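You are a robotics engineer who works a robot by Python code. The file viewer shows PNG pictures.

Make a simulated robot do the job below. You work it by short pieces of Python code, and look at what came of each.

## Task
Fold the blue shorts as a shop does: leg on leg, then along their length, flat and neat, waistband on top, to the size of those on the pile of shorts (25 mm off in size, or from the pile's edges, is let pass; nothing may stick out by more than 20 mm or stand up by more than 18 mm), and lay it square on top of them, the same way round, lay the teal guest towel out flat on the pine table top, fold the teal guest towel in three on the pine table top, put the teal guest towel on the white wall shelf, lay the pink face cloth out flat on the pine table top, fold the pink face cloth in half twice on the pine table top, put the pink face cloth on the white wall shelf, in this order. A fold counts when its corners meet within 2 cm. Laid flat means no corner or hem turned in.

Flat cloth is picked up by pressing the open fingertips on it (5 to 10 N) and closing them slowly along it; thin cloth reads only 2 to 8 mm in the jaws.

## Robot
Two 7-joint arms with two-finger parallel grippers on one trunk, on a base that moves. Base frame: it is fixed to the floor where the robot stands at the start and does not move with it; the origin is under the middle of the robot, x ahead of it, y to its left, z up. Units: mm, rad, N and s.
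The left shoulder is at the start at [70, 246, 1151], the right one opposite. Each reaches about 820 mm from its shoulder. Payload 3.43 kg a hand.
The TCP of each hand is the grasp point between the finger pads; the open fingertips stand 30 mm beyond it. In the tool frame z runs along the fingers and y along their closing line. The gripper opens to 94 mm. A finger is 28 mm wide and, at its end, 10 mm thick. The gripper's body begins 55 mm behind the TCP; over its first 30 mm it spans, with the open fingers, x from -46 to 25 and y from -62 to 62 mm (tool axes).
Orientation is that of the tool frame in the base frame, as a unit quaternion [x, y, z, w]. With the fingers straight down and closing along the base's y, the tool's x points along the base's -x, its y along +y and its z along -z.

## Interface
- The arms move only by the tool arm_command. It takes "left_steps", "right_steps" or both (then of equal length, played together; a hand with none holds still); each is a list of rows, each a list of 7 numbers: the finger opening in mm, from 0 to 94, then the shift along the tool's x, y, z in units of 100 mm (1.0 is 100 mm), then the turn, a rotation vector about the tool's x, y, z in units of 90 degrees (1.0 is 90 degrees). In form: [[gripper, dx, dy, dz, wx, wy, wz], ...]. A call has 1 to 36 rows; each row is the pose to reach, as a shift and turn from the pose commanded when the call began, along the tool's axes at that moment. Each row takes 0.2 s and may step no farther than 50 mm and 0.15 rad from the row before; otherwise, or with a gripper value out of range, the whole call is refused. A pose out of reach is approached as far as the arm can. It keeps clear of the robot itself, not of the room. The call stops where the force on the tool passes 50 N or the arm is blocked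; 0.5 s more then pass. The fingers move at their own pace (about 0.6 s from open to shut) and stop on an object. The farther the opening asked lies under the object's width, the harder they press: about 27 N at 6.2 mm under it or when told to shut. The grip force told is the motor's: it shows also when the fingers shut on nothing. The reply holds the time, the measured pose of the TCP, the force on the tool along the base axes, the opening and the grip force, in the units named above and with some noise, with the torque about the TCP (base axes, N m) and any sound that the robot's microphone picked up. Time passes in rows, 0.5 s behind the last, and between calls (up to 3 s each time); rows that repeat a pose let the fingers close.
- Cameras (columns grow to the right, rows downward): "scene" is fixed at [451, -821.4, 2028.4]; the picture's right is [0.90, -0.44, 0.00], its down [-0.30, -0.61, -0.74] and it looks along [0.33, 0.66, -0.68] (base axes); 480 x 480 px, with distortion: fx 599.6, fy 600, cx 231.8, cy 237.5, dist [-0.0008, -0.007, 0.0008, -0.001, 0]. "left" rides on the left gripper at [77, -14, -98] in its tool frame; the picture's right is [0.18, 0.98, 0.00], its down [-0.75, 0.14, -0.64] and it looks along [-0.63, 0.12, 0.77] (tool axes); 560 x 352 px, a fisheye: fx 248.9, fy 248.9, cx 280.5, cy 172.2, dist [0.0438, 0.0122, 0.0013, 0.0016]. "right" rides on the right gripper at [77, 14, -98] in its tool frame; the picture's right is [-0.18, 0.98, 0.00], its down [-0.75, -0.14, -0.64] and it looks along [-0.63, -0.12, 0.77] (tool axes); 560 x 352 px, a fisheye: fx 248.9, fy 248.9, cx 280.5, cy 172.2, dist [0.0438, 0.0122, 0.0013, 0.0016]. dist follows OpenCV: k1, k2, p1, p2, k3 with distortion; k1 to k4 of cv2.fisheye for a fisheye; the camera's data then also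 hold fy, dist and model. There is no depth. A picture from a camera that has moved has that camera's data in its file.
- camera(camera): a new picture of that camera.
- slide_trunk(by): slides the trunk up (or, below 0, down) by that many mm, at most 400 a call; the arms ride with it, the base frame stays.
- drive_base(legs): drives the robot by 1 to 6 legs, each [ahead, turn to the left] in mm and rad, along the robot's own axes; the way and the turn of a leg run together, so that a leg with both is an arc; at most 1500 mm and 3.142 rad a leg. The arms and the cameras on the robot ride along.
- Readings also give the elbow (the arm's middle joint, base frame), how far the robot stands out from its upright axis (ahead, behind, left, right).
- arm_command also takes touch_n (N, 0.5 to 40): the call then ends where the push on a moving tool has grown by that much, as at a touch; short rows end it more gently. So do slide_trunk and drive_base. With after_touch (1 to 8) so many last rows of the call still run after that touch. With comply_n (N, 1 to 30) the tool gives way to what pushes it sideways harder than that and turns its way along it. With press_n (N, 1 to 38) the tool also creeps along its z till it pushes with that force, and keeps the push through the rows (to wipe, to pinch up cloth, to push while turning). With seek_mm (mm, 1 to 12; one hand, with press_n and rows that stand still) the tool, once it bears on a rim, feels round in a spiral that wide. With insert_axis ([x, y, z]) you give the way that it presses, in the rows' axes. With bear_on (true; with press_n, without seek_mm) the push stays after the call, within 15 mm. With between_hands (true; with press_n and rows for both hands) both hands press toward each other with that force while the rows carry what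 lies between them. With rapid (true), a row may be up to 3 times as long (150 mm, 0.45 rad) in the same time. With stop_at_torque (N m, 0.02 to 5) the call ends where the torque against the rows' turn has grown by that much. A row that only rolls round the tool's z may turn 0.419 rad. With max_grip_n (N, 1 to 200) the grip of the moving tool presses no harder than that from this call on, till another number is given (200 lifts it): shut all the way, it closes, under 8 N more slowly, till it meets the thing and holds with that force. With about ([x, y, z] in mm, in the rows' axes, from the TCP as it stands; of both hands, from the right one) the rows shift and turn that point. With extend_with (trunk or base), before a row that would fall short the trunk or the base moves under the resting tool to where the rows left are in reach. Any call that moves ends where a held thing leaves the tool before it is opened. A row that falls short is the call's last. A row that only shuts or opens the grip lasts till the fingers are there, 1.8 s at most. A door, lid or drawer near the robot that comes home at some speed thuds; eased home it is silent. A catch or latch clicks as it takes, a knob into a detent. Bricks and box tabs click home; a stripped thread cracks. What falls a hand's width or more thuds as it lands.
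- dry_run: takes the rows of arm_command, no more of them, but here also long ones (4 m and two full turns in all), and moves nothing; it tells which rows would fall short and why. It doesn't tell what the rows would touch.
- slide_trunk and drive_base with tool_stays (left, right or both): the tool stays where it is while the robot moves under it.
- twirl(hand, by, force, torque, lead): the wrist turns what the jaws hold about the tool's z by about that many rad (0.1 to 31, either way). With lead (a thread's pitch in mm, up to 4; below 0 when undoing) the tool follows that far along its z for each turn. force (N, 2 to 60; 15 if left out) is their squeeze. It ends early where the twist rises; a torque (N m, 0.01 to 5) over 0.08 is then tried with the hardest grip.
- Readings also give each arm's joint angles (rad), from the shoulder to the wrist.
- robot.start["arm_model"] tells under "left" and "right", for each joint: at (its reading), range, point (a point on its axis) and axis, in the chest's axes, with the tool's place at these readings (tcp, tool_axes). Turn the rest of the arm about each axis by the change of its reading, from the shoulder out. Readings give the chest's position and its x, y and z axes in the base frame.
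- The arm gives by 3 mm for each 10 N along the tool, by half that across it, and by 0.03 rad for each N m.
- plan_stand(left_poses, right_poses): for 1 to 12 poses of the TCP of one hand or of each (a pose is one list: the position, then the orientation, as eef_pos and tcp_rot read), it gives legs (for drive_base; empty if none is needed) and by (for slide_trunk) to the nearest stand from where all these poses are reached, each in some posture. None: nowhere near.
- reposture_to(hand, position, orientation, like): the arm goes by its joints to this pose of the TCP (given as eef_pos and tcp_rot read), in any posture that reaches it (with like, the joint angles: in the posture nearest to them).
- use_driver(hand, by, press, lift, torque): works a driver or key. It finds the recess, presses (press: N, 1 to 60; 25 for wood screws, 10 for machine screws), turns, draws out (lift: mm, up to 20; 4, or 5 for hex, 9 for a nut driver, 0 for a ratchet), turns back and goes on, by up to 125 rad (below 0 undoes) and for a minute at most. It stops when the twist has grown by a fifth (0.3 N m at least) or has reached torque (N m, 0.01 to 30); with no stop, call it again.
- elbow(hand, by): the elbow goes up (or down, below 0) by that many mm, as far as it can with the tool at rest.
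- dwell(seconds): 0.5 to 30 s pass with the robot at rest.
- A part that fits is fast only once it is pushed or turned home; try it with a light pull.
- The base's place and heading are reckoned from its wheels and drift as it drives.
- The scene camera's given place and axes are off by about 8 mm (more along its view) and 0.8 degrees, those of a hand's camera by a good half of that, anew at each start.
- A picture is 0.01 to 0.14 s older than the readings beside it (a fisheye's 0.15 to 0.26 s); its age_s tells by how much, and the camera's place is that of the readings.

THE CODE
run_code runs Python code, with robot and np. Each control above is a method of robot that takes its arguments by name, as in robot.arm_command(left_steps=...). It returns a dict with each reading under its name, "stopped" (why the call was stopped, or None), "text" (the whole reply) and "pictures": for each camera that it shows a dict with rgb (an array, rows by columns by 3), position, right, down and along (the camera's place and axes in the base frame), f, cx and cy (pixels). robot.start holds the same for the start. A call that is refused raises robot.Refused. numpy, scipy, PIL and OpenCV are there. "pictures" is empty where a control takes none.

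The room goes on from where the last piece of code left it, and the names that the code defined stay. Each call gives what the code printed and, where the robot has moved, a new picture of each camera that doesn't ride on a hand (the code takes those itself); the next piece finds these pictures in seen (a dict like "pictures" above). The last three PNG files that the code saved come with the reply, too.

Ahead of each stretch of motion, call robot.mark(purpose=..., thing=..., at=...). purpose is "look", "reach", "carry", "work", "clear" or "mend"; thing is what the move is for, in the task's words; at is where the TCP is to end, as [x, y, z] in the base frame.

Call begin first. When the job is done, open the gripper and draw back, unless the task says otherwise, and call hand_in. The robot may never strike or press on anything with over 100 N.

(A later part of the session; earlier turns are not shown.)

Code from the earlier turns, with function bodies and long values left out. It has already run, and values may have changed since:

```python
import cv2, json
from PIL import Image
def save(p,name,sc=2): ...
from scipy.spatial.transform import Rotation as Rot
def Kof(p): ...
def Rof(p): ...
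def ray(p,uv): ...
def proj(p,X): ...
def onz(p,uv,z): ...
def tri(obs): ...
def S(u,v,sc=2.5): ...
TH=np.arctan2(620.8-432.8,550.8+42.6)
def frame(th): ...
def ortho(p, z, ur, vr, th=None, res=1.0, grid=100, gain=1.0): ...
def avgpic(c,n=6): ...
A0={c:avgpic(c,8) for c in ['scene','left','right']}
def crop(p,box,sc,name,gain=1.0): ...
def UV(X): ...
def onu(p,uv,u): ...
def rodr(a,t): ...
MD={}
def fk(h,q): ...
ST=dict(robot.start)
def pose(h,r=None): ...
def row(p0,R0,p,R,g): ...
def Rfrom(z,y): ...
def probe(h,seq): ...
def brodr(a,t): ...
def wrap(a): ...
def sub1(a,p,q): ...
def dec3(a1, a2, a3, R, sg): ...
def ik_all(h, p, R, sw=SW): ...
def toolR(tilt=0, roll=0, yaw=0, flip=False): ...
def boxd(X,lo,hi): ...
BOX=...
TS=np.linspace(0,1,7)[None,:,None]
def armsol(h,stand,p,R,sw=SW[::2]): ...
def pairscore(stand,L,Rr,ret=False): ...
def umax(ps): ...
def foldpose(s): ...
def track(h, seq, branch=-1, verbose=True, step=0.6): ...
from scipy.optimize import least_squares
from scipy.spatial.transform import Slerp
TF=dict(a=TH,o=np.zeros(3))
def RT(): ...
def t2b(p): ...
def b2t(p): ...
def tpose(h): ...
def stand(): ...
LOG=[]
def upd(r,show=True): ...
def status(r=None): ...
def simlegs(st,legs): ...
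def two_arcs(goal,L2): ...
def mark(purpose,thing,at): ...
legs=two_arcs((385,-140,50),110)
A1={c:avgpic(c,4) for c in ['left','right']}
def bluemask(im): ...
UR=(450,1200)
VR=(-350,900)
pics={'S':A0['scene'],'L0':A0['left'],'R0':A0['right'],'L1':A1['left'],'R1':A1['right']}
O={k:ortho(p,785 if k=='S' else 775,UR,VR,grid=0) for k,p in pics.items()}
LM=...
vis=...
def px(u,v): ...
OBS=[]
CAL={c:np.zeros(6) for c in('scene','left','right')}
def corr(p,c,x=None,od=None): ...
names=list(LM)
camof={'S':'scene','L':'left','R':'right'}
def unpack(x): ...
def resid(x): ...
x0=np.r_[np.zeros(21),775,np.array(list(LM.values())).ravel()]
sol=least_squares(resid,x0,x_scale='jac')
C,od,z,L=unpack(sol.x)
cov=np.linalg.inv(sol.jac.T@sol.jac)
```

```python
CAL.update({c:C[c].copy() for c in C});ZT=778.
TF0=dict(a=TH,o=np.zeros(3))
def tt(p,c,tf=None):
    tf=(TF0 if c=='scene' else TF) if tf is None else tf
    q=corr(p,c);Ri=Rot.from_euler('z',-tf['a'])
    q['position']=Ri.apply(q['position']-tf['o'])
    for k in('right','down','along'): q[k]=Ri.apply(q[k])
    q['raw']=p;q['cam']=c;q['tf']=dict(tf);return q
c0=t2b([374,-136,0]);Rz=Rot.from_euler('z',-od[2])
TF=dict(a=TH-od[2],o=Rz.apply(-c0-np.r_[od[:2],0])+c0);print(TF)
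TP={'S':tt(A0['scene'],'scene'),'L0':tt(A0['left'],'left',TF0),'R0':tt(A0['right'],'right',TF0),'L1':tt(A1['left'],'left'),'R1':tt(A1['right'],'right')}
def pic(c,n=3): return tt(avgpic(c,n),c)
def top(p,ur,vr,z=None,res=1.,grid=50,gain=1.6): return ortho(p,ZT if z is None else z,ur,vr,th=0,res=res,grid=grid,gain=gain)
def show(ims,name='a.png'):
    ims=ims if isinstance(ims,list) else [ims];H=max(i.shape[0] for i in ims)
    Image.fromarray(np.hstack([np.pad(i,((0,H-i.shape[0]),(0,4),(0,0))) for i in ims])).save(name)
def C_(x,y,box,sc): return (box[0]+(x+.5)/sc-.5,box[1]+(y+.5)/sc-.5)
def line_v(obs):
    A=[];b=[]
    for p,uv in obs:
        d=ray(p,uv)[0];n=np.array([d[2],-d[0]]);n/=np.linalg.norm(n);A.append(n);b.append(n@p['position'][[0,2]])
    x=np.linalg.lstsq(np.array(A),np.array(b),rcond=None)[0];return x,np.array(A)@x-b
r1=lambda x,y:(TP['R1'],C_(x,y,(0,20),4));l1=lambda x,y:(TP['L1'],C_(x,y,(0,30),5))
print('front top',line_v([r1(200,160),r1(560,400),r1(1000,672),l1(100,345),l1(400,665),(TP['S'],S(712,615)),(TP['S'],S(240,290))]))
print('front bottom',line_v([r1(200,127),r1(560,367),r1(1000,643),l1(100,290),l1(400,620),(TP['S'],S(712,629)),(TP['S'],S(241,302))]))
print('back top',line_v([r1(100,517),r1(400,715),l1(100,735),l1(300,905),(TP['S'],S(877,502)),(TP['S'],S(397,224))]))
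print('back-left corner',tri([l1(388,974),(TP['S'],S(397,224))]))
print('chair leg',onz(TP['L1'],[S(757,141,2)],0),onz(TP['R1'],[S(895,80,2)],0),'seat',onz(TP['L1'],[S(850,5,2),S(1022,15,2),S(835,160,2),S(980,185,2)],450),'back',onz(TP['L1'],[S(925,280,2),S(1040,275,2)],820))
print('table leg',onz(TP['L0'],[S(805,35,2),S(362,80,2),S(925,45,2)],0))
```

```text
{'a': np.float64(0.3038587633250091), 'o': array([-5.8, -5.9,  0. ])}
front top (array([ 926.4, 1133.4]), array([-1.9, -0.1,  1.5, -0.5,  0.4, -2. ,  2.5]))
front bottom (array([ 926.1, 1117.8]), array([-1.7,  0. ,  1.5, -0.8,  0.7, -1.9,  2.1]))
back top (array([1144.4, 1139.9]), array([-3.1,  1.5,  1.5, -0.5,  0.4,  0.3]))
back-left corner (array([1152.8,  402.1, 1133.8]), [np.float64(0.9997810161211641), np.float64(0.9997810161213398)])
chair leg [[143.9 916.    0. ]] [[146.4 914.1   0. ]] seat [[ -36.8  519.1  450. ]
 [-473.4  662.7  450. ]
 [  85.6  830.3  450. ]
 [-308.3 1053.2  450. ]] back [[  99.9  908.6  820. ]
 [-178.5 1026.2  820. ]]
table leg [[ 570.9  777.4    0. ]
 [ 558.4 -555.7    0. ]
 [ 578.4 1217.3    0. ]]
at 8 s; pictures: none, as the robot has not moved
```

```python
from scipy.interpolate import PchipInterpolator, CubicSpline
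from scipy.spatial.transform import RotationSpline
BOX[0]=(np.array([926,-320,1116]),np.array([1200,405,1136]))
GRIP={'left':94.,'right':94.}
def curve(h,wps,ts=None):
    p0,R0=tpose(h);ps=[p0];Rs=[R0];gs=[GRIP[h]]
    for w in wps:
        ps.append(np.array(w[0],float) if w[0] is not None else ps[-1]);Rs.append(w[1] if len(w)>1 and w[1] is not None else Rs[-1]);gs.append(w[2] if len(w)>2 and w[2] is not None else gs[-1])
    return np.array(ps),Rot.concatenate(Rs),np.array(gs,float)
def plan(left=None,right=None,step=35,ang=.12,ease=True,n=None,lin=False):
    H={h:curve(h,w) for h,w in(('left',left),('right',right)) if w}
    seg=np.max([np.maximum(np.linalg.norm(np.diff(p,axis=0),axis=1)/step,(R[:-1].inv()*R[1:]).magnitude()/ang) for p,R,g in H.values()],0)+1e-3
    T=np.r_[0,np.cumsum(seg)]
    N=n or max(1,int(np.ceil(T[-1]*(1.2 if ease else 1))))
    while True:
        x=np.arange(1,N+1)/N
        if ease:
            a=min(.25,3./N);vmax=1/(1-a);x=np.where(x<a,vmax*x*x/(2*a),np.where(x>1-a,1-vmax*(1-x)**2/(2*a),vmax*(x-a/2)))
        t=np.clip(x*T[-1],0,T[-1]);out={};ok=True
        for h,(p,R,g) in H.items():
            pp=np.stack([np.interp(t,T,p[:,i]) for i in range(3)],1) if lin or len(T)<3 else PchipInterpolator(T,p)(t)
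            RR=Slerp(T,R)(t);gg=np.interp(t,T,g);out[h]=(pp,RR,gg)
            if np.linalg.norm(np.diff(np.r_[p[:1],pp],axis=0),axis=1).max()>48: ok=False
            Ra=Rot.concatenate([R[:1],RR])
            if (Ra[:-1].inv()*Ra[1:]).magnitude().max()>.14: ok=False
        if ok: return out
        N+=1
def torows(pl,sl=slice(None),base=None):
    kw={}
    for h,(pp,RR,gg) in pl.items():
        p0,R0=tpose(h) if not base or h not in base else base[h]
        kw[h+'_steps']=[row(p0,R0,p,R,np.clip(g,0,94)) for p,R,g in zip(pp[sl],RR[sl],gg[sl])]
    return kw
def dry(pl):
    N=len(next(iter(pl.values()))[0]);k=int(np.ceil(N/36));kw=torows(pl,slice((N-1)%k,None,k))
    t=robot.dry_run(**kw)['text'];print('dry',N,t);return t.startswith('every row')
def run(pl,show=True,**kw):
    N=len(next(iter(pl.values()))[0]);k=int(np.ceil(N/36));b=np.linspace(0,N,k+1).round().astype(int)
    for i in range(k):
        r=robot.arm_command(**torows(pl,slice(b[i],b[i+1])),**kw);upd(r,False)
        for h in pl: GRIP[h]=float(pl[h][2][b[i+1]-1])
        if r['stopped']: break
    if show: status(r)
    return r
def go(left=None,right=None,step=35,ang=.12,ease=True,n=None,lin=False,check=True,show=True,**kw):
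    pl=plan(left,right,step,ang,ease,n,lin)
    if check and not dry(pl): raise RuntimeError('not in reach')
    return run(pl,show,**kw)
mark('reach','blue shorts',(605,372,808))
r=go(left=[((570,380,1120),toolR(0,yaw=20),70),((605,378,900),toolR(0),44)],right=[((820,240,1150),toolR(20,yaw=25),70),((925,295,930),toolR(42),44)],step=42)
B={c:pic(c) for c in('left','right')};save(B['left'],'l.png');save(B['right'],'r.png')
```

```text
dry 15 every row is in reach
extra {"left joints allow a turn about the tool's z of": [3.665, -2.443], "right joints allow a turn about the tool's z of": [0.873, -5.411]}
L [605.1 377.7 900.3] z [-0.0, -0.0, -1.0] y [-0.0, 1.0, -0.0] F [-0.2  0.3 -0.2] w 44.0 g 0.0 elb [ 340.  276. 1268.] q [ 2.4  0.2  0.5  1.6 -0.3 -1.1 -0. ]
R [925.9 294.7 929.4] z [0.67, -0.0, -0.74] y [-0.0, 1.0, -0.0] F [ 1.7 -2.  -0.8] w 43.8 g 0.0 elb [ 763.  -11. 1205.] q [ 2.1 -0.   0.6  1.2 -0.9 -1.4  2.3]
stand [ 381.8 -130.9   51.1 1080.1] t 11.5
at 12 s; pictures: scene, l.png, r.png
```

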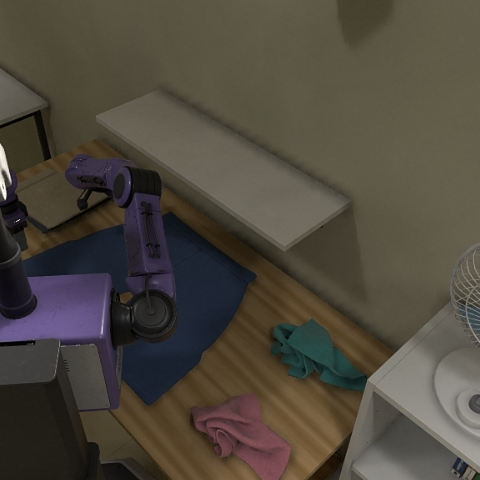

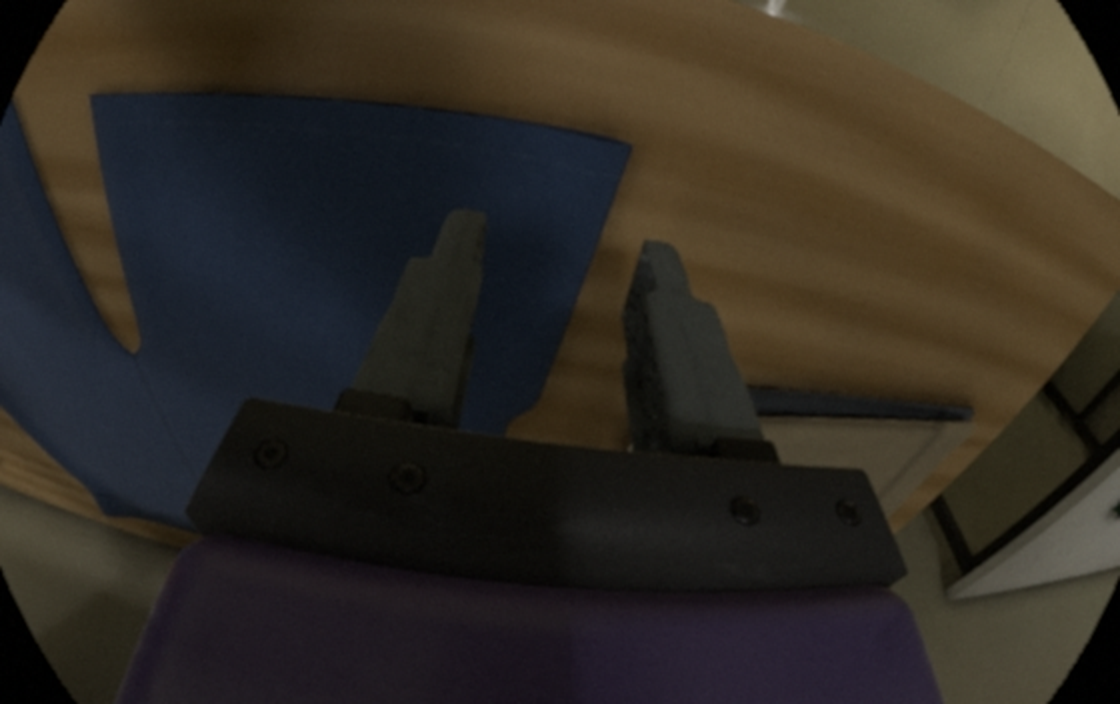

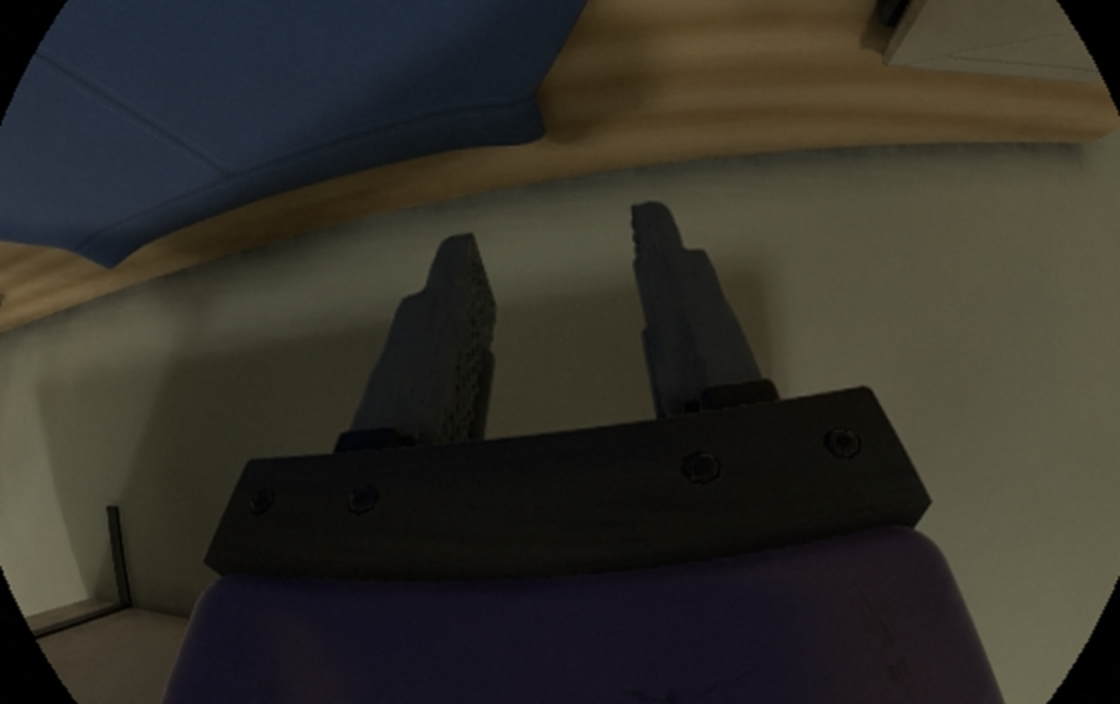

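```python
show([top(B['left'],(520,820),(50,800),res=.8),top(B['right'],(900,1150),(150,500),res=.8)])
def emul(h,q,seq,st,w=None):
    # least-motion tracking; seq of (p,R) in table frame
    u0,v0,ps,zc=st;Rz=Rot.from_euler('z',ps,degrees=True).as_matrix();o=np.array([u0,v0,zc]);q=np.array(q,float);out=[]
    for p,R in seq:
        pc=Rz.T@(np.array(p)-o);Rc=Rz.T@R.as_matrix()
        for it in range(12):
            t,Rm,pts,ax=fk(h,q);e=np.r_[(pc-t)/300,Rot.from_matrix(Rc@Rm.T).as_rotvec()]
            J=np.r_[np.cross(ax,t-pts).T/300,ax.T];dq=J.T@np.linalg.solve(J@J.T+1e-4*np.eye(6),e);q=q+dq*min(1,.1/(np.abs(dq).max()+1e-9))
        t,Rm,pts,ax=fk(h,q);E=Rz@pts[3]+o;W=Rz@pts[5]+o;Sh=Rz@pts[1]+o
        X=np.r_[Sh+(E-Sh)*TS[0],E+(W-E)*TS[0],W+(Rz@Rm[:,2]*120)*TS[0]]
        out.append(dict(q=q.copy(),E=E,W=W,X=X,shelf=boxd(X,*BOX[0]).min()-48,mg=np.minimum(q-MD[h]['rg'][:,0],MD[h]['rg'][:,1]-q).min(),err=np.linalg.norm(pc-t)))
    return out
st=stand()
for h,w in (('right',[((743,95,1325),toolR(0,yaw=51)),((820,240,1150),toolR(20,yaw=25)),((925,295,930),toolR(42))]),('left',[((508,344,1348),toolR(0,yaw=51)),((570,380,1120),toolR(0,yaw=20)),((605,378,900),toolR(0))])):
    t=np.linspace(0,2,16);pp=PchipInterpolator([0,1,2],[x[0] for x in w])(t);RR=Slerp([0,1,2],Rot.concatenate([x[1] for x in w]))(t)
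    o=emul(h,robot.start[h+'_joint angles'],zip(pp,RR),st)[-1];print(h,o['q'],o['E'],ST[h+'_joint angles'])
```

```text
right [ 2.1 -0.   0.6  1.1 -1.  -1.4  2.3] [ 764.1  -12.1 1202.8] [2.105, -0.042, 0.567, 1.157, -0.948, -1.386, 2.262]
left [ 2.4  0.2  0.4  1.6 -0.3 -1.1 -0. ] [ 340.4  273.3 1268.2] [2.377, 0.201, 0.456, 1.62, -0.271, -1.103, -0.012]
at 12 s; pictures: a.png
```

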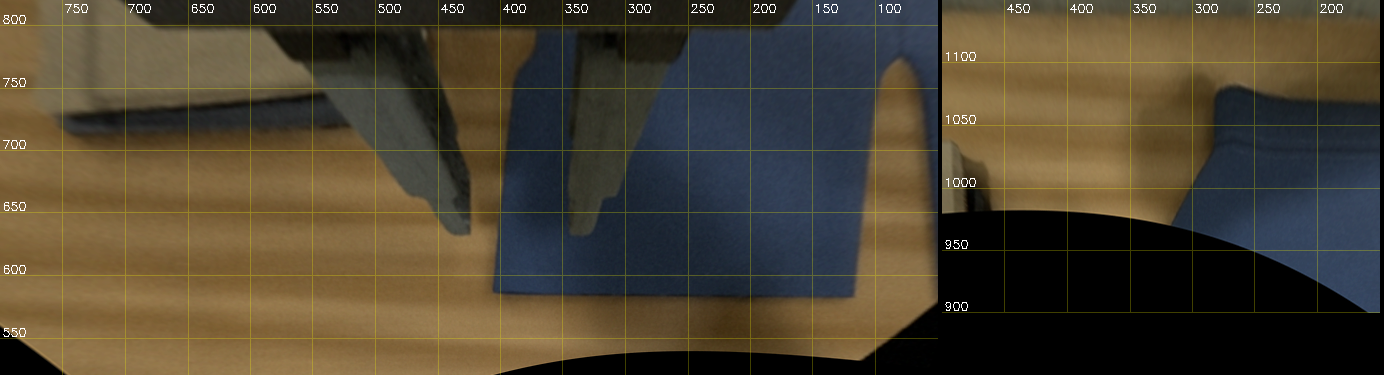

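```python
def simboth(seq,every=1,q0=None):
    # seq of (stand,L,R)
    q={h:ST[h+'_joint angles'] for h in MD} if q0 is None else dict(q0)
    for i,(st,L,Rr) in enumerate(seq):
        o={h:emul(h,q[h],[x],st)[0] for h,x in(('left',L),('right',Rr))}
        for h in o:q[h]=o[h]['q']
        D=np.linalg.norm(o['left']['X'][:,None]-o['right']['X'][None],axis=-1).min()-96
        if i%every==0 or i==len(seq)-1: print(i,'gap',int(D),*[f"| {h[0]} shelf {int(o[h]['shelf'])} mg {o[h]['mg']:.2f} err {o[h]['err']:.0f} E {o[h]['E'].round()}" for h in o])
    return q
def interp(a,b,n):
    R=Slerp([0,1],Rot.concatenate([a[1],b[1]]));return [(np.array(a[0])*(1-t)+np.array(b[0])*t,R(t)) for t in np.arange(1,n+1)/n]
def foldpose(s):
    c,sn=np.cos(np.pi*s),np.sin(np.pi*s)
    L=((604+4*sn,83+270*c,811+225*sn),toolR(0))
    Rr=((1030-15*sn,83+147*c,813+100*sn),toolR(42+3*sn,roll=22*sn))
    return L,Rr
st=stand()
seq=[(st,a,b) for a,b in zip(interp(tpose('left'),foldpose(0)[0],3),interp(tpose('right'),foldpose(0)[1],3))]
seq+=[(st,*foldpose(s)) for s in np.arange(1,11)/16]
seq+=[((st[0],st[1],a,st[3]),*foldpose(10/16)) for a in (45,38,31,24)]
seq+=[((st[0],st[1],24,st[3]),*foldpose(s)) for s in np.arange(11,17)/16]
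simboth(seq)
```

```text
0 gap 151 | l shelf 277 mg 0.57 err 0 E [ 349.  278. 1257.] | r shelf 66 mg 0.43 err 0 E [ 781.  -18. 1191.]
1 gap 189 | l shelf 284 mg 0.55 err 0 E [ 360.  281. 1247.] | r shelf 50 mg 0.48 err 0 E [ 798.  -23. 1173.]
2 gap 227 | l shelf 293 mg 0.52 err 0 E [ 373.  283. 1234.] | r shelf 40 mg 0.53 err 0 E [ 814.  -29. 1149.]
3 gap 225 | l shelf 280 mg 0.54 err 0 E [ 357.  273. 1258.] | r shelf 33 mg 0.55 err 0 E [ 815.  -39. 1173.]
4 gap 222 | l shelf 273 mg 0.54 err 0 E [ 342.  259. 1282.] | r shelf 27 mg 0.58 err 0 E [ 815.  -52. 1197.]
5 gap 217 | l shelf 271 mg 0.43 err 0 E [ 329.  240. 1303.] | r shelf 25 mg 0.49 err 0 E [ 814.  -68. 1220.]
6 gap 211 | l shelf 271 mg 0.33 err 0 E [ 317.  219. 1321.] | r shelf 20 mg 0.38 err 0 E [ 813.  -87. 1240.]
7 gap 205 | l shelf 270 mg 0.24 err 0 E [ 308.  196. 1336.] | r shelf 18 mg 0.27 err 0 E [ 812. -109. 1258.]
8 gap 198 | l shelf 270 mg 0.16 err 0 E [ 302.  172. 1347.] | r shelf 18 mg 0.18 err 0 E [ 814. -133. 1271.]
9 gap 189 | l shelf 270 mg 0.09 err 0 E [ 300.  147. 1355.] | r shelf 18 mg 0.12 err 0 E [ 816. -159. 1280.]
10 gap 181 | l shelf 269 mg 0.04 err 0 E [ 303.  122. 1360.] | r shelf 18 mg 0.08 err 0 E [ 818. -185. 1286.]
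11 gap 165 | l shelf 270 mg -0.01 err 0 E [ 310.   97. 1361.] | r shelf 17 mg 0.07 err 0 E [ 819. -208. 1288.]
12 gap 115 | l shelf 270 mg -0.04 err 0 E [ 321.   72. 1358.] | r shelf 16 mg 0.08 err 0 E [ 820. -228. 1289.]
13 gap 137 | l shelf 270 mg -0.07 err 0 E [ 328.   84. 1362.] | r shelf 19 mg 0.12 err 0 E [ 812. -231. 1284.]
14 gap 155 | l shelf 270 mg -0.11 err 0 E [ 336.   97. 1367.] | r shelf 23 mg 0.18 err 0 E [ 798. -235. 1276.]
15 gap 153 | l shelf 270 mg -0.16 err 0 E [ 344.  111. 1370.] | r shelf 27 mg 0.27 err 0 E [ 782. -239. 1266.]
16 gap 147 | l shelf 270 mg -0.21 err 0 E [ 352.  124. 1371.] | r shelf 31 mg 0.38 err 0 E [ 765. -244. 1253.]
17 gap 133 | l shelf 270 mg -0.18 err 0 E [ 372.   91. 1368.] | r shelf 32 mg 0.38 err 0 E [ 767. -256. 1255.]
18 gap 97 | l shelf 271 mg -0.16 err 0 E [ 393.   57. 1360.] | r shelf 32 mg 0.40 err 0 E [ 770. -262. 1254.]
19 gap 69 | l shelf 271 mg -0.13 err 0 E [ 413.   24. 1345.] | r shelf 32 mg 0.43 err 0 E [ 773. -263. 1250.]
20 gap 50 | l shelf 273 mg -0.11 err 0 E [ 432.   -7. 1326.] | r shelf 34 mg 0.48 err 0 E [ 776. -257. 1244.]
21 gap 50 | l shelf 280 mg -0.19 err 0 E [ 449.  -34. 1303.] | r shelf 40 mg 0.50 err 0 E [ 779. -245. 1234.]
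22 gap 60 | l shelf 293 mg -0.31 err 0 E [ 466.  -55. 1277.] | r shelf 40 mg 0.46 err 0 E [ 782. -230. 1220.]
at 12 s; pictures: none, as the robot has not moved
```

```python
def swivel(h,q,dz,st=None,pr=None):
    # follow the self-motion till the elbow is dz higher; returns q
    st=stand() if st is None else st;q=np.array(q,float);t0,R0,pts,ax=fk(h,q);z0=pts[3][2]
    for it in range(400):
        t,Rm,pts,ax=fk(h,q);J=np.r_[np.cross(ax,t-pts).T/300,ax.T];nv=np.linalg.svd(J)[2][-1]
        g=np.r_[np.cross(ax[:3],pts[3]-pts[:3])[:,2],np.zeros(4)]@nv;e=z0+dz-pts[3][2]
        if abs(e)<1.5: break
        er=np.r_[(t0-t)/300,Rot.from_matrix(R0@Rm.T).as_rotvec()]
        q=q+nv*np.sign(g*e)*.012+np.linalg.pinv(J)@er
    return q
for dl,dr in((-150,-200),(-220,-240)):
    q0={'left':swivel('left',ST['left_joint angles'],dl),'right':swivel('right',ST['right_joint angles'],dr)};print(q0)
    simboth(seq,2,q0)
```

```text
{'left': array([ 1.8,  0.7,  1.4,  1.6, -0.9, -1.8,  0.6]), 'right': array([ 1.3,  0.2,  2. ,  1.2, -1.9, -2.3,  2.4])}
0 gap 151 | l shelf 277 mg 0.88 err 0 E [ 273.  365. 1107.] | r shelf 77 mg 0.56 err 0 E [836. -60. 993.]
2 gap 227 | l shelf 293 mg 0.86 err 0 E [ 278.  366. 1080.] | r shelf 109 mg 0.63 err 0 E [ 855. -102.  975.]
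4 gap 222 | l shelf 273 mg 0.78 err 0 E [ 273.  363. 1123.] | r shelf 83 mg 0.59 err 0 E [ 873. -136.  979.]
6 gap 211 | l shelf 271 mg 0.68 err 0 E [ 280.  352. 1168.] | r shelf 60 mg 0.53 err 0 E [ 888. -184.  984.]
8 gap 199 | l shelf 270 mg 0.60 err 0 E [ 304.  329. 1211.] | r shelf 46 mg 0.48 err 0 E [ 895. -241.  995.]
10 gap 189 | l shelf 269 mg 0.57 err 0 E [ 345.  291. 1246.] | r shelf 42 mg 0.44 err 0 E [ 892. -302. 1017.]
12 gap 115 | l shelf 270 mg 0.41 err 0 E [ 398.  236. 1262.] | r shelf 38 mg 0.33 err 0 E [ 878. -356. 1046.]
14 gap 166 | l shelf 270 mg 0.44 err 0 E [ 439.  264. 1270.] | r shelf 46 mg 0.48 err 0 E [ 856. -352.  990.]
16 gap 181 | l shelf 270 mg 0.26 err 0 E [ 487.  286. 1275.] | r shelf 46 mg 0.57 err 0 E [ 816. -344.  974.]
18 gap 131 | l shelf 271 mg 0.39 err 0 E [ 545.  201. 1277.] | r shelf 60 mg 0.58 err 0 E [ 811. -382.  973.]
20 gap 75 | l shelf 273 mg 0.18 err 0 E [ 582.  126. 1250.] | r shelf 83 mg 0.62 err 0 E [ 806. -397.  970.]
22 gap 66 | l shelf 275 mg -0.03 err 0 E [ 602.   76. 1210.] | r shelf 115 mg 0.67 err 0 E [ 806. -385.  963.]
{'left': array([ 1.4,  0.7,  1.8,  1.6, -1. , -2.1,  0.8]), 'right': array([ 1.1,  0.1,  2.4,  1.2, -2.2, -2.4,  2.2])}
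0 gap 151 | l shelf 277 mg 0.78 err 0 E [ 271.  363. 1033.] | r shelf 77 mg 0.26 err 0 E [810. -53. 955.]
2 gap 227 | l shelf 293 mg 0.79 err 0 E [ 268.  357. 1003.] | r shelf 115 mg 0.34 err 0 E [835. -99. 941.]
4 gap 222 | l shelf 273 mg 0.76 err 0 E [ 274.  365. 1048.] | r shelf 83 mg 0.28 err 0 E [ 849. -130.  936.]
6 gap 211 | l shelf 271 mg 0.68 err 0 E [ 289.  363. 1097.] | r shelf 60 mg 0.20 err 0 E [ 861. -174.  933.]
8 gap 199 | l shelf 270 mg 0.60 err 0 E [ 321.  348. 1145.] | r shelf 46 mg 0.10 err 0 E [ 870. -229.  936.]
10 gap 189 | l shelf 269 mg 0.56 err 0 E [ 370.  315. 1180.] | r shelf 42 mg 0.00 err 0 E [ 873. -293.  956.]
12 gap 115 | l shelf 270 mg 0.38 err 0 E [ 428.  263. 1194.] | r shelf 46 mg -0.09 err 0 E [ 869. -354. 1003.]
14 gap 166 | l shelf 270 mg 0.44 err 0 E [ 477.  289. 1202.] | r shelf 46 mg 0.12 err 0 E [ 831. -336.  929.]
16 gap 178 | l shelf 270 mg 0.26 err 0 E [ 531.  307. 1208.] | r shelf 46 mg 0.31 err 0 E [ 792. -325.  925.]
18 gap 130 | l shelf 271 mg 0.39 err 0 E [ 590.  225. 1201.] | r shelf 60 mg 0.30 err 0 E [ 787. -364.  921.]
20 gap 75 | l shelf 258 mg 0.23 err 0 E [ 621.  160. 1165.] | r shelf 83 mg 0.32 err 0 E [ 782. -382.  920.]
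22 gap 62 | l shelf 244 mg 0.10 err 0 E [ 634.  126. 1118.] | r shelf 115 mg 0.38 err 0 E [ 781. -374.  915.]
at 12 s; pictures: none, as the robot has not moved
```

```python
mark('reach','blue shorts',(604,370,822))
upd(robot.elbow(hand='right',by=-205),False);upd(robot.elbow(hand='left',by=-195))
r=go(left=[((604,370,824),toolR(0),44)],right=[((990,262,868),None,44),((1026,248,828),toolR(42),44)],step=30)
B={c:pic(c) for c in('left','right')};save(B['left'],'l.png');save(B['right'],'r.png')
```

```text
L [605.  377.8 900.1] z [-0.0, -0.0, -1.0] y [-0.0, 1.0, -0.0] F [-0.1  0.4 -0.6] w 44.0 g 0.0 elb [ 270.  368. 1077.] q [ 1.6  0.7  1.6  1.6 -0.9 -2.   0.7]
R [925.4 294.9 929.2] z [0.67, 0.0, -0.74] y [-0.0, 1.0, -0.0] F [ 1.5 -2.  -1. ] w 43.8 g 0.1 elb [817. -32. 997.] q [ 1.2  0.2  2.1  1.2 -2.  -2.4  2.4]
stand [ 381.8 -130.9   51.1 1078.7] t 15.8
Traceback (most recent call last):
  File "code21", line 4, in <module>
    r=go(left=[((604,370,824),toolR(0),44)],right=[((990,262,868),None,44),((1026,248,828),toolR(42),44)],step=30)
  File "code17", line 47, in go
    pl=plan(left,right,step,ang,ease,n,lin)
  File "code17", line 13, in plan
    seg=np.max([np.maximum(np.linalg.norm(np.diff(p,axis=0),axis=1)/step,(R[:-1].inv()*R[1:]).magnitude()/ang) for p,R,g in H.values()],0)+1e-3
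        ~~~~~~^^^^^^^^^^^^^^^^^^^^^^^^^^^^^^^^^^^^^^^^^^^^^^^^^^^^^^^^^^^^^^^^^^^^^^^^^^^^^^^^^^^^^^^^^^^^^^^^^^^^^^^^^^^^^^^^^^^^^^^^^^^^
ValueError: setting an array element with a sequence. The requested array has an inhomogeneous shape after 1 dimensions. The detected shape was (2,) + inhomogeneous part.
at 16 s; pictures: scene
```

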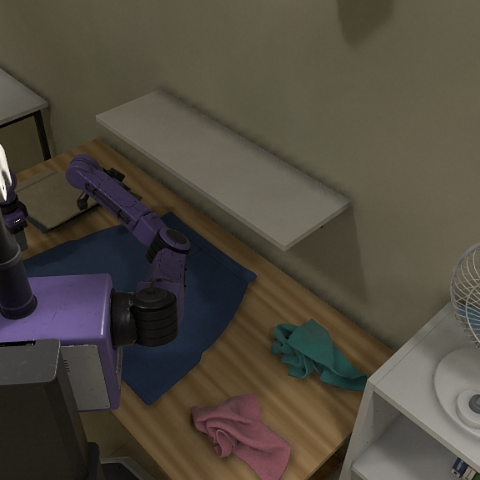

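```python
r=go(left=[((604,373,855),toolR(0),44),((604,370,824),toolR(0),44)],right=[((990,262,868),None,44),((1026,248,828),toolR(42),44)],step=30)
B={c:pic(c) for c in('left','right')};save(B['left'],'l.png');save(B['right'],'r.png')
show([top(B['left'],(540,700),(280,460),res=.4,z=781),top(B['right'],(980,1140),(160,340),res=.4,z=781)])
```

```text
dry 7 every row is in reach
extra {"left joints allow a turn about the tool's z of": [3.84, -2.443], "right joints allow a turn about the tool's z of": [1.047, -5.236]}
L [605. 370. 824.] z [0.01, -0.0, -1.0] y [0.0, 1.0, -0.0] F [ 0.   0.  -0.3] w 44.0 g 0.0 elb [ 269.  365. 1041.] q [ 1.4  0.7  1.6  1.6 -1.1 -1.8  0.6]
R [1026.7  247.6  828.2] z [0.67, 0.0, -0.74] y [-0.0, 1.0, -0.0] F [ 1.4 -1.7 -0.9] w 43.8 g 0.1 elb [849. -85. 976.] q [ 1.1  0.4  2.   1.1 -2.2 -1.9  2.1]
stand [ 381.8 -130.9   51.1 1080.8] t 17.7
at 18 s; pictures: scene, l.png, r.png, a.png
```

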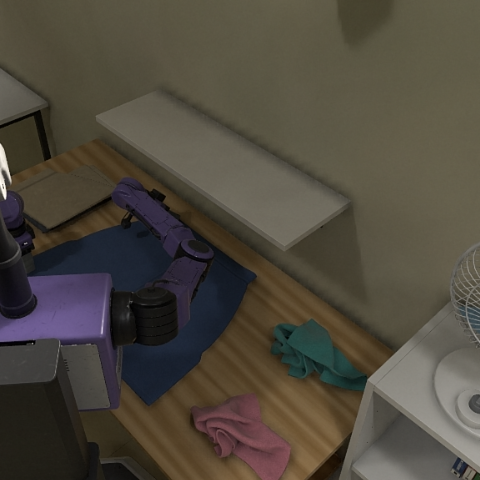

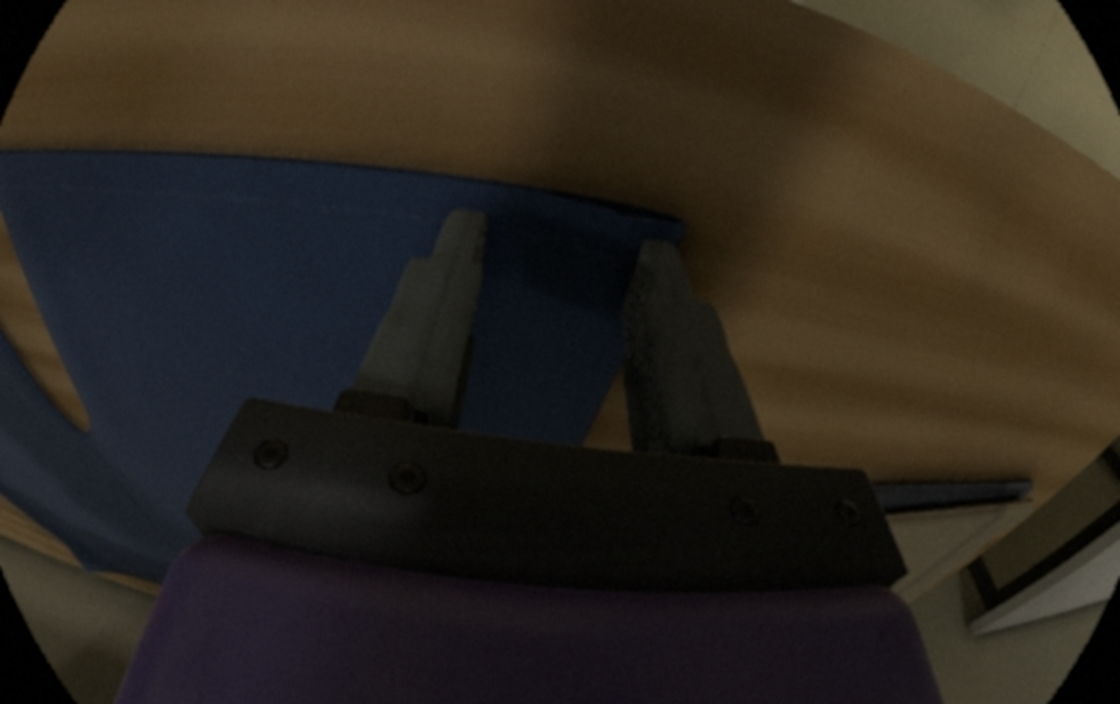

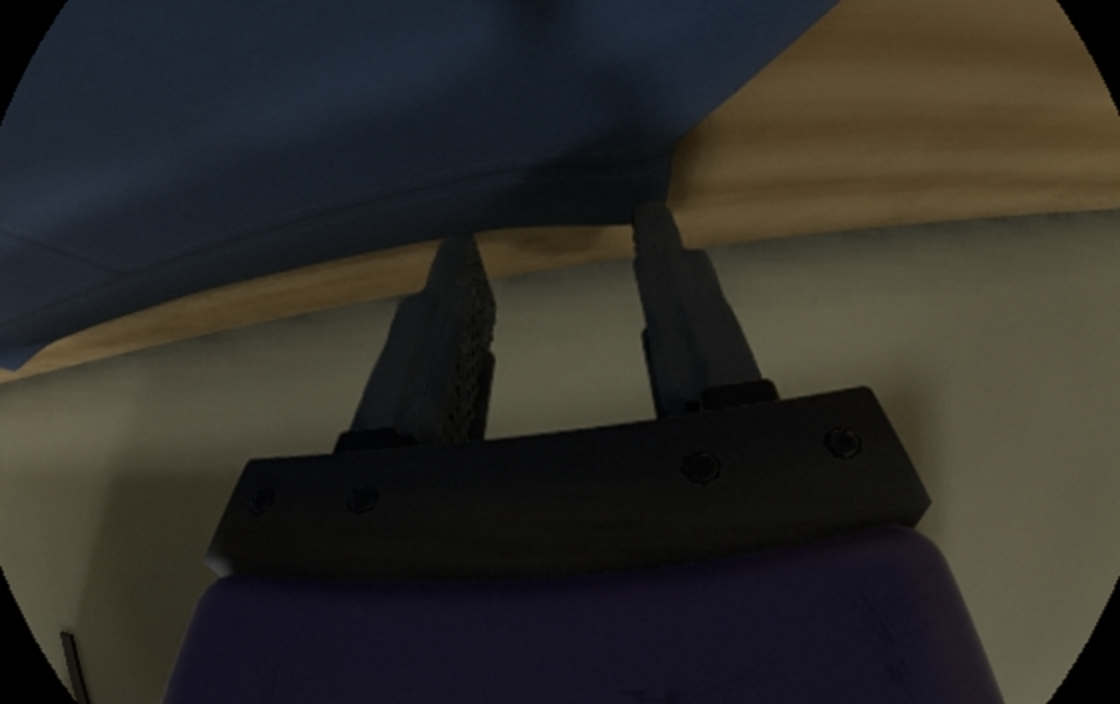

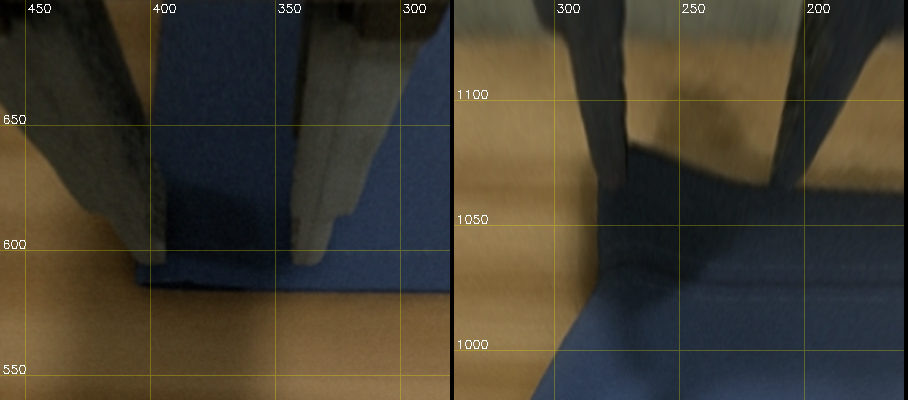

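```python
def relrows(h,dps,gs,dRs=None):
    p0,R0=tpose(h)
    return [row(p0,R0,p0+np.array(d,float),R0 if dRs is None else dRs[i]*R0,g) for i,(d,g) in enumerate(zip(dps,gs))]
n=8;f=np.minimum(1,np.arange(1,n+1)/2)
r=robot.arm_command(left_steps=relrows('left',[(0,0,-4*x) for x in f],[44]*n),right_steps=relrows('right',[(-4*x,0,-6*x) for x in f],[44]*n),press_n=7)
upd(r)
B={c:pic(c) for c in('left','right')};save(B['left'],'l.png');save(B['right'],'r.png')
```

```text
extra {'left_mean force': [1.23, 1.23, 4.99], 'right_mean force': [-0.54, -2.26, 3.75], "left joints allow a turn about the tool's z of": [3.665, -2.443], "right joints allow a turn about the tool's z of": [1.047, -5.236]}
L [604.4 369.8 812. ] z [0.01, 0.0, -1.0] y [0.0, 1.0, 0.0] F [2.1 0.9 7.1] w 44.0 g 0.1 elb [ 270.  364. 1036.] q [ 1.4  0.7  1.6  1.6 -1.2 -1.8  0.6]
R [1030.8  247.9  814.5] z [0.67, 0.0, -0.74] y [-0.0, 1.0, 0.0] F [-2.9 -2.2  5.9] w 43.8 g 0.1 elb [847. -82. 975.] q [ 1.1  0.4  2.   1.  -2.2 -1.8  2.1]
stand [ 381.8 -130.9   51.1 1080.8] t 19.7
at 20 s; pictures: scene, l.png, r.png
```

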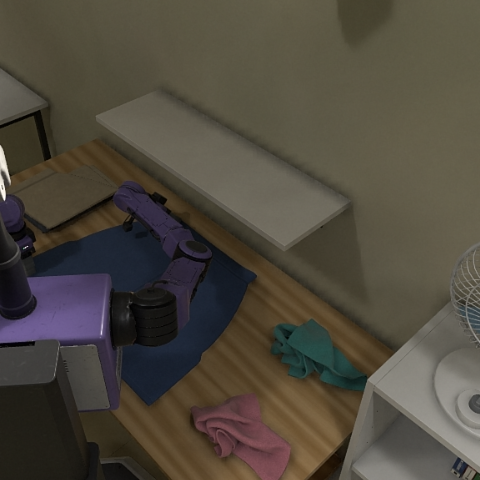

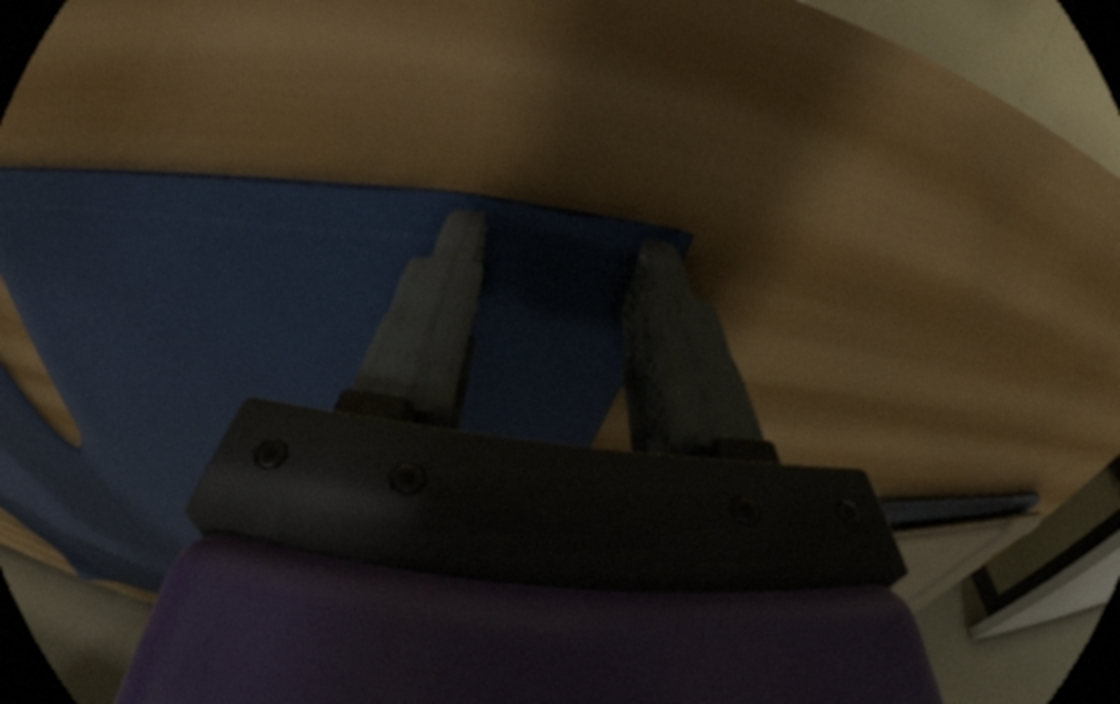

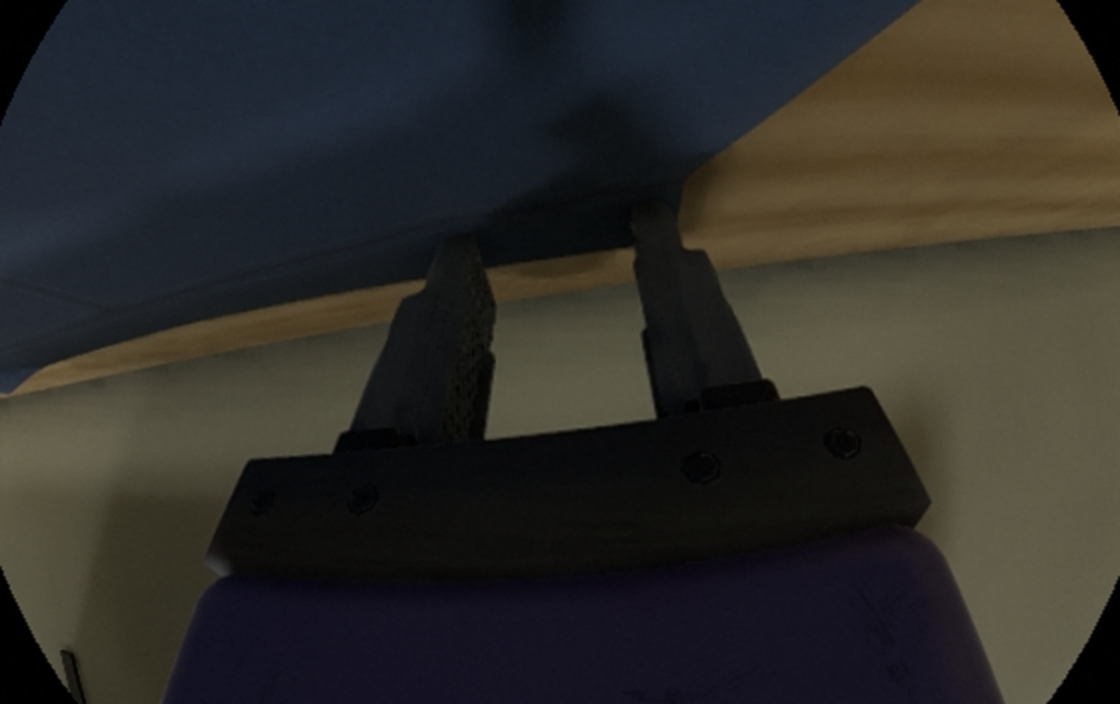

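```python
gs=list(np.arange(40,-1,-4))+[0,0]
dp=[(0,-min(17,(44-g)/2*.85),0) for g in gs]
mark('work','blue shorts',(604,353,812))
r=robot.arm_command(left_steps=relrows('left',dp,gs),right_steps=relrows('right',dp,gs),press_n=7)
upd(r);GRIP.update(left=0,right=0)
B={c:pic(c) for c in('left','right')}
def zoomtips(B,name='a.png',gain=2.2,box=(190,50,370,200),sc=4):
    ims=[np.array(Image.fromarray(np.clip(B[c]['rgb'].astype(float)*gain,0,255).astype(np.uint8)).crop(box).resize(((box[2]-box[0])*sc,(box[3]-box[1])*sc),Image.BICUBIC)) for c in B]
    show(ims,name)
zoomtips(B)
```

```text
extra {'left_mean force': [2.42, 2.45, 6.65], 'right_mean force': [-1.15, 1.86, 8.92], "left joints allow a turn about the tool's z of": [3.84, -2.443], "right joints allow a turn about the tool's z of": [1.047, -5.236]}
L [604.3 353.3 812.1] z [0.01, -0.0, -1.0] y [0.0, 1.0, -0.0] F [3.1 1.5 6.5] w 5.0 g 26.5 elb [ 270.  365. 1038.] q [ 1.4  0.7  1.6  1.7 -1.2 -1.8  0.7]
R [1031.9  232.7  814.4] z [0.67, 0.01, -0.74] y [-0.0, 1.0, 0.01] F [-0.7  2.2  9. ] w 8.7 g 25.4 elb [ 857. -100.  972.] q [ 1.1  0.4  2.   1.1 -2.2 -1.8  2.1]
stand [ 381.8 -130.9   51.1 1080.8] t 22.8
at 23 s; pictures: scene, a.png
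```

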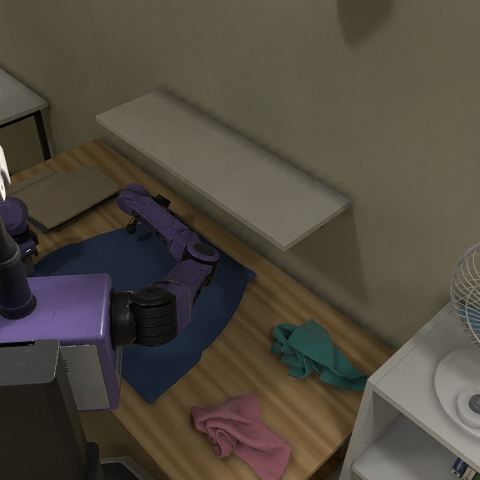

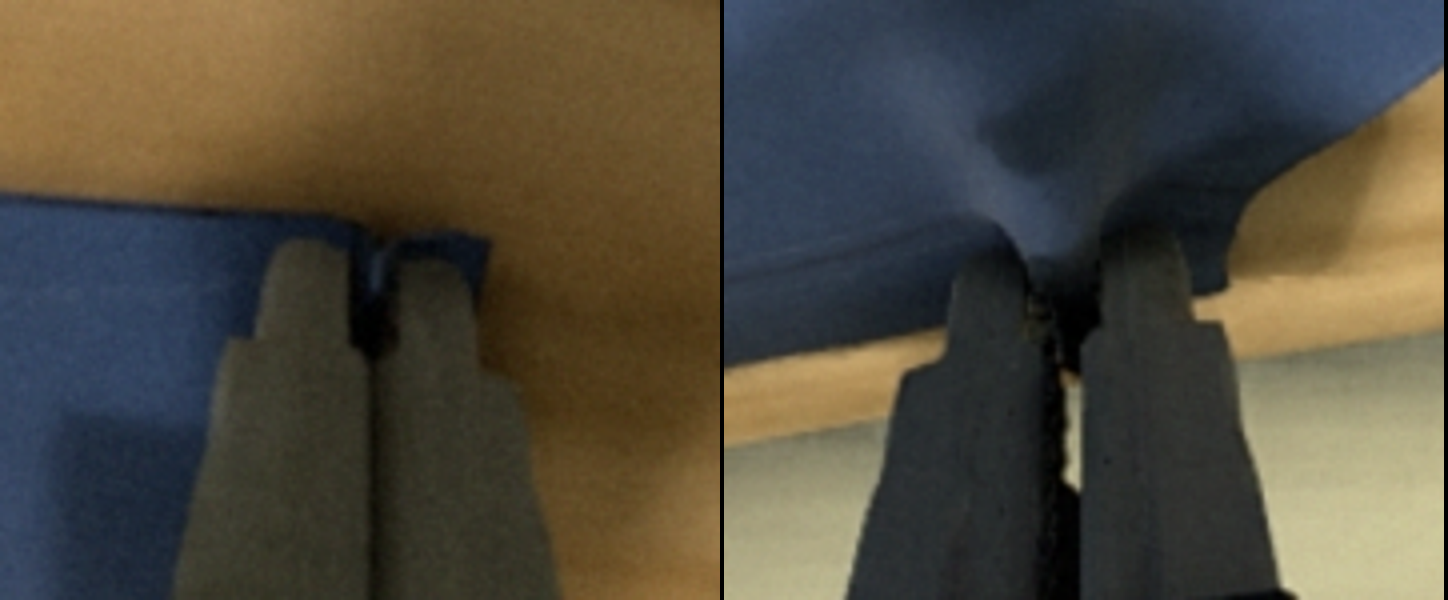

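```python
def foldpose(s):
    c,sn=np.cos(np.pi*s),np.sin(np.pi*s)
    L=((604+6*sn,83+270*c,813+228*sn),toolR(0))
    Rr=((1032-15*sn,83+150*c,815+102*sn),toolR(42+3*sn,roll=22*sn))
    return L,Rr
st=stand();sm=.56
seq=[(st,*foldpose(s)) for s in np.linspace(0,sm,9)[1:]]
seq+=[((st[0],st[1],a,st[3]),*foldpose(sm)) for a in (45,38,31,25)]
seq+=[((st[0],st[1],25,st[3]),*foldpose(s)) for s in np.linspace(sm,1,7)[1:]]
simboth(seq,2)
W=[foldpose(s) for s in np.linspace(0,sm,9)[1:]]
mark('work','blue shorts',foldpose(sm)[0][0])
r=go(left=[w[0] for w in W],right=[w[1] for w in W],step=28)
B={c:pic(c) for c in('left','right')};save(B['left'],'l.png');save(B['right'],'r.png')
```

```text
0 gap 225 | l shelf 278 mg 0.82 err 0 E [ 270.  366. 1064.] | r shelf 93 mg 0.58 err 0 E [ 863. -116.  975.]
2 gap 214 | l shelf 270 mg 0.72 err 0 E [ 280.  363. 1116.] | r shelf 62 mg 0.51 err 0 E [ 881. -165.  979.]
4 gap 201 | l shelf 268 mg 0.63 err 0 E [ 307.  346. 1169.] | r shelf 44 mg 0.45 err 0 E [ 893. -227.  989.]
6 gap 190 | l shelf 267 mg 0.58 err 0 E [ 355.  309. 1210.] | r shelf 38 mg 0.40 err 0 E [ 892. -297. 1012.]
8 gap 186 | l shelf 268 mg 0.50 err 0 E [ 404.  298. 1226.] | r shelf 39 mg 0.41 err 0 E [ 875. -328. 1001.]
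10 gap 186 | l shelf 268 mg 0.32 err 0 E [ 450.  327. 1229.] | r shelf 39 mg 0.51 err 0 E [ 839. -321.  975.]
12 gap 181 | l shelf 268 mg 0.30 err 0 E [ 513.  293. 1241.] | r shelf 43 mg 0.54 err 0 E [ 818. -348.  973.]
14 gap 112 | l shelf 270 mg 0.40 err 0 E [ 578.  199. 1232.] | r shelf 61 mg 0.55 err 0 E [ 811. -389.  972.]
16 gap 61 | l shelf 268 mg 0.12 err 0 E [ 611.  128. 1188.] | r shelf 93 mg 0.61 err 0 E [ 807. -398.  967.]
17 gap 63 | l shelf 258 mg 0.03 err 0 E [ 620.  108. 1162.] | r shelf 113 mg 0.64 err 0 E [ 807. -388.  962.]
dry 19 every row is in reach
extra {"left joints allow a turn about the tool's z of": [5.236, -2.269], "right joints allow a turn about the tool's z of": [0.698, -5.411]}
L [ 611.7   31.7 1032.4] z [-0.01, 0.0, -1.0] y [-0.0, 1.0, 0.0] F [ 0.8  0.1 -1.2] w 5.0 g 26.5 elb [ 388.  282. 1225.] q [ 2.1  0.1  1.6  1.9 -0.5 -1.8  1.5]
R [1018.9   54.2  910.9] z [0.71, 0.25, -0.66] y [0.01, 0.93, 0.36] F [ 1.1 -1.9 -1.6] w 7.8 g 23.8 elb [ 890. -329. 1029.] q [ 0.9  1.3  2.1  2.1 -2.1 -1.7  2.4]
stand [ 381.8 -130.9   51.1 1080.7] t 27.1
at 28 s; pictures: scene, l.png, r.png
```

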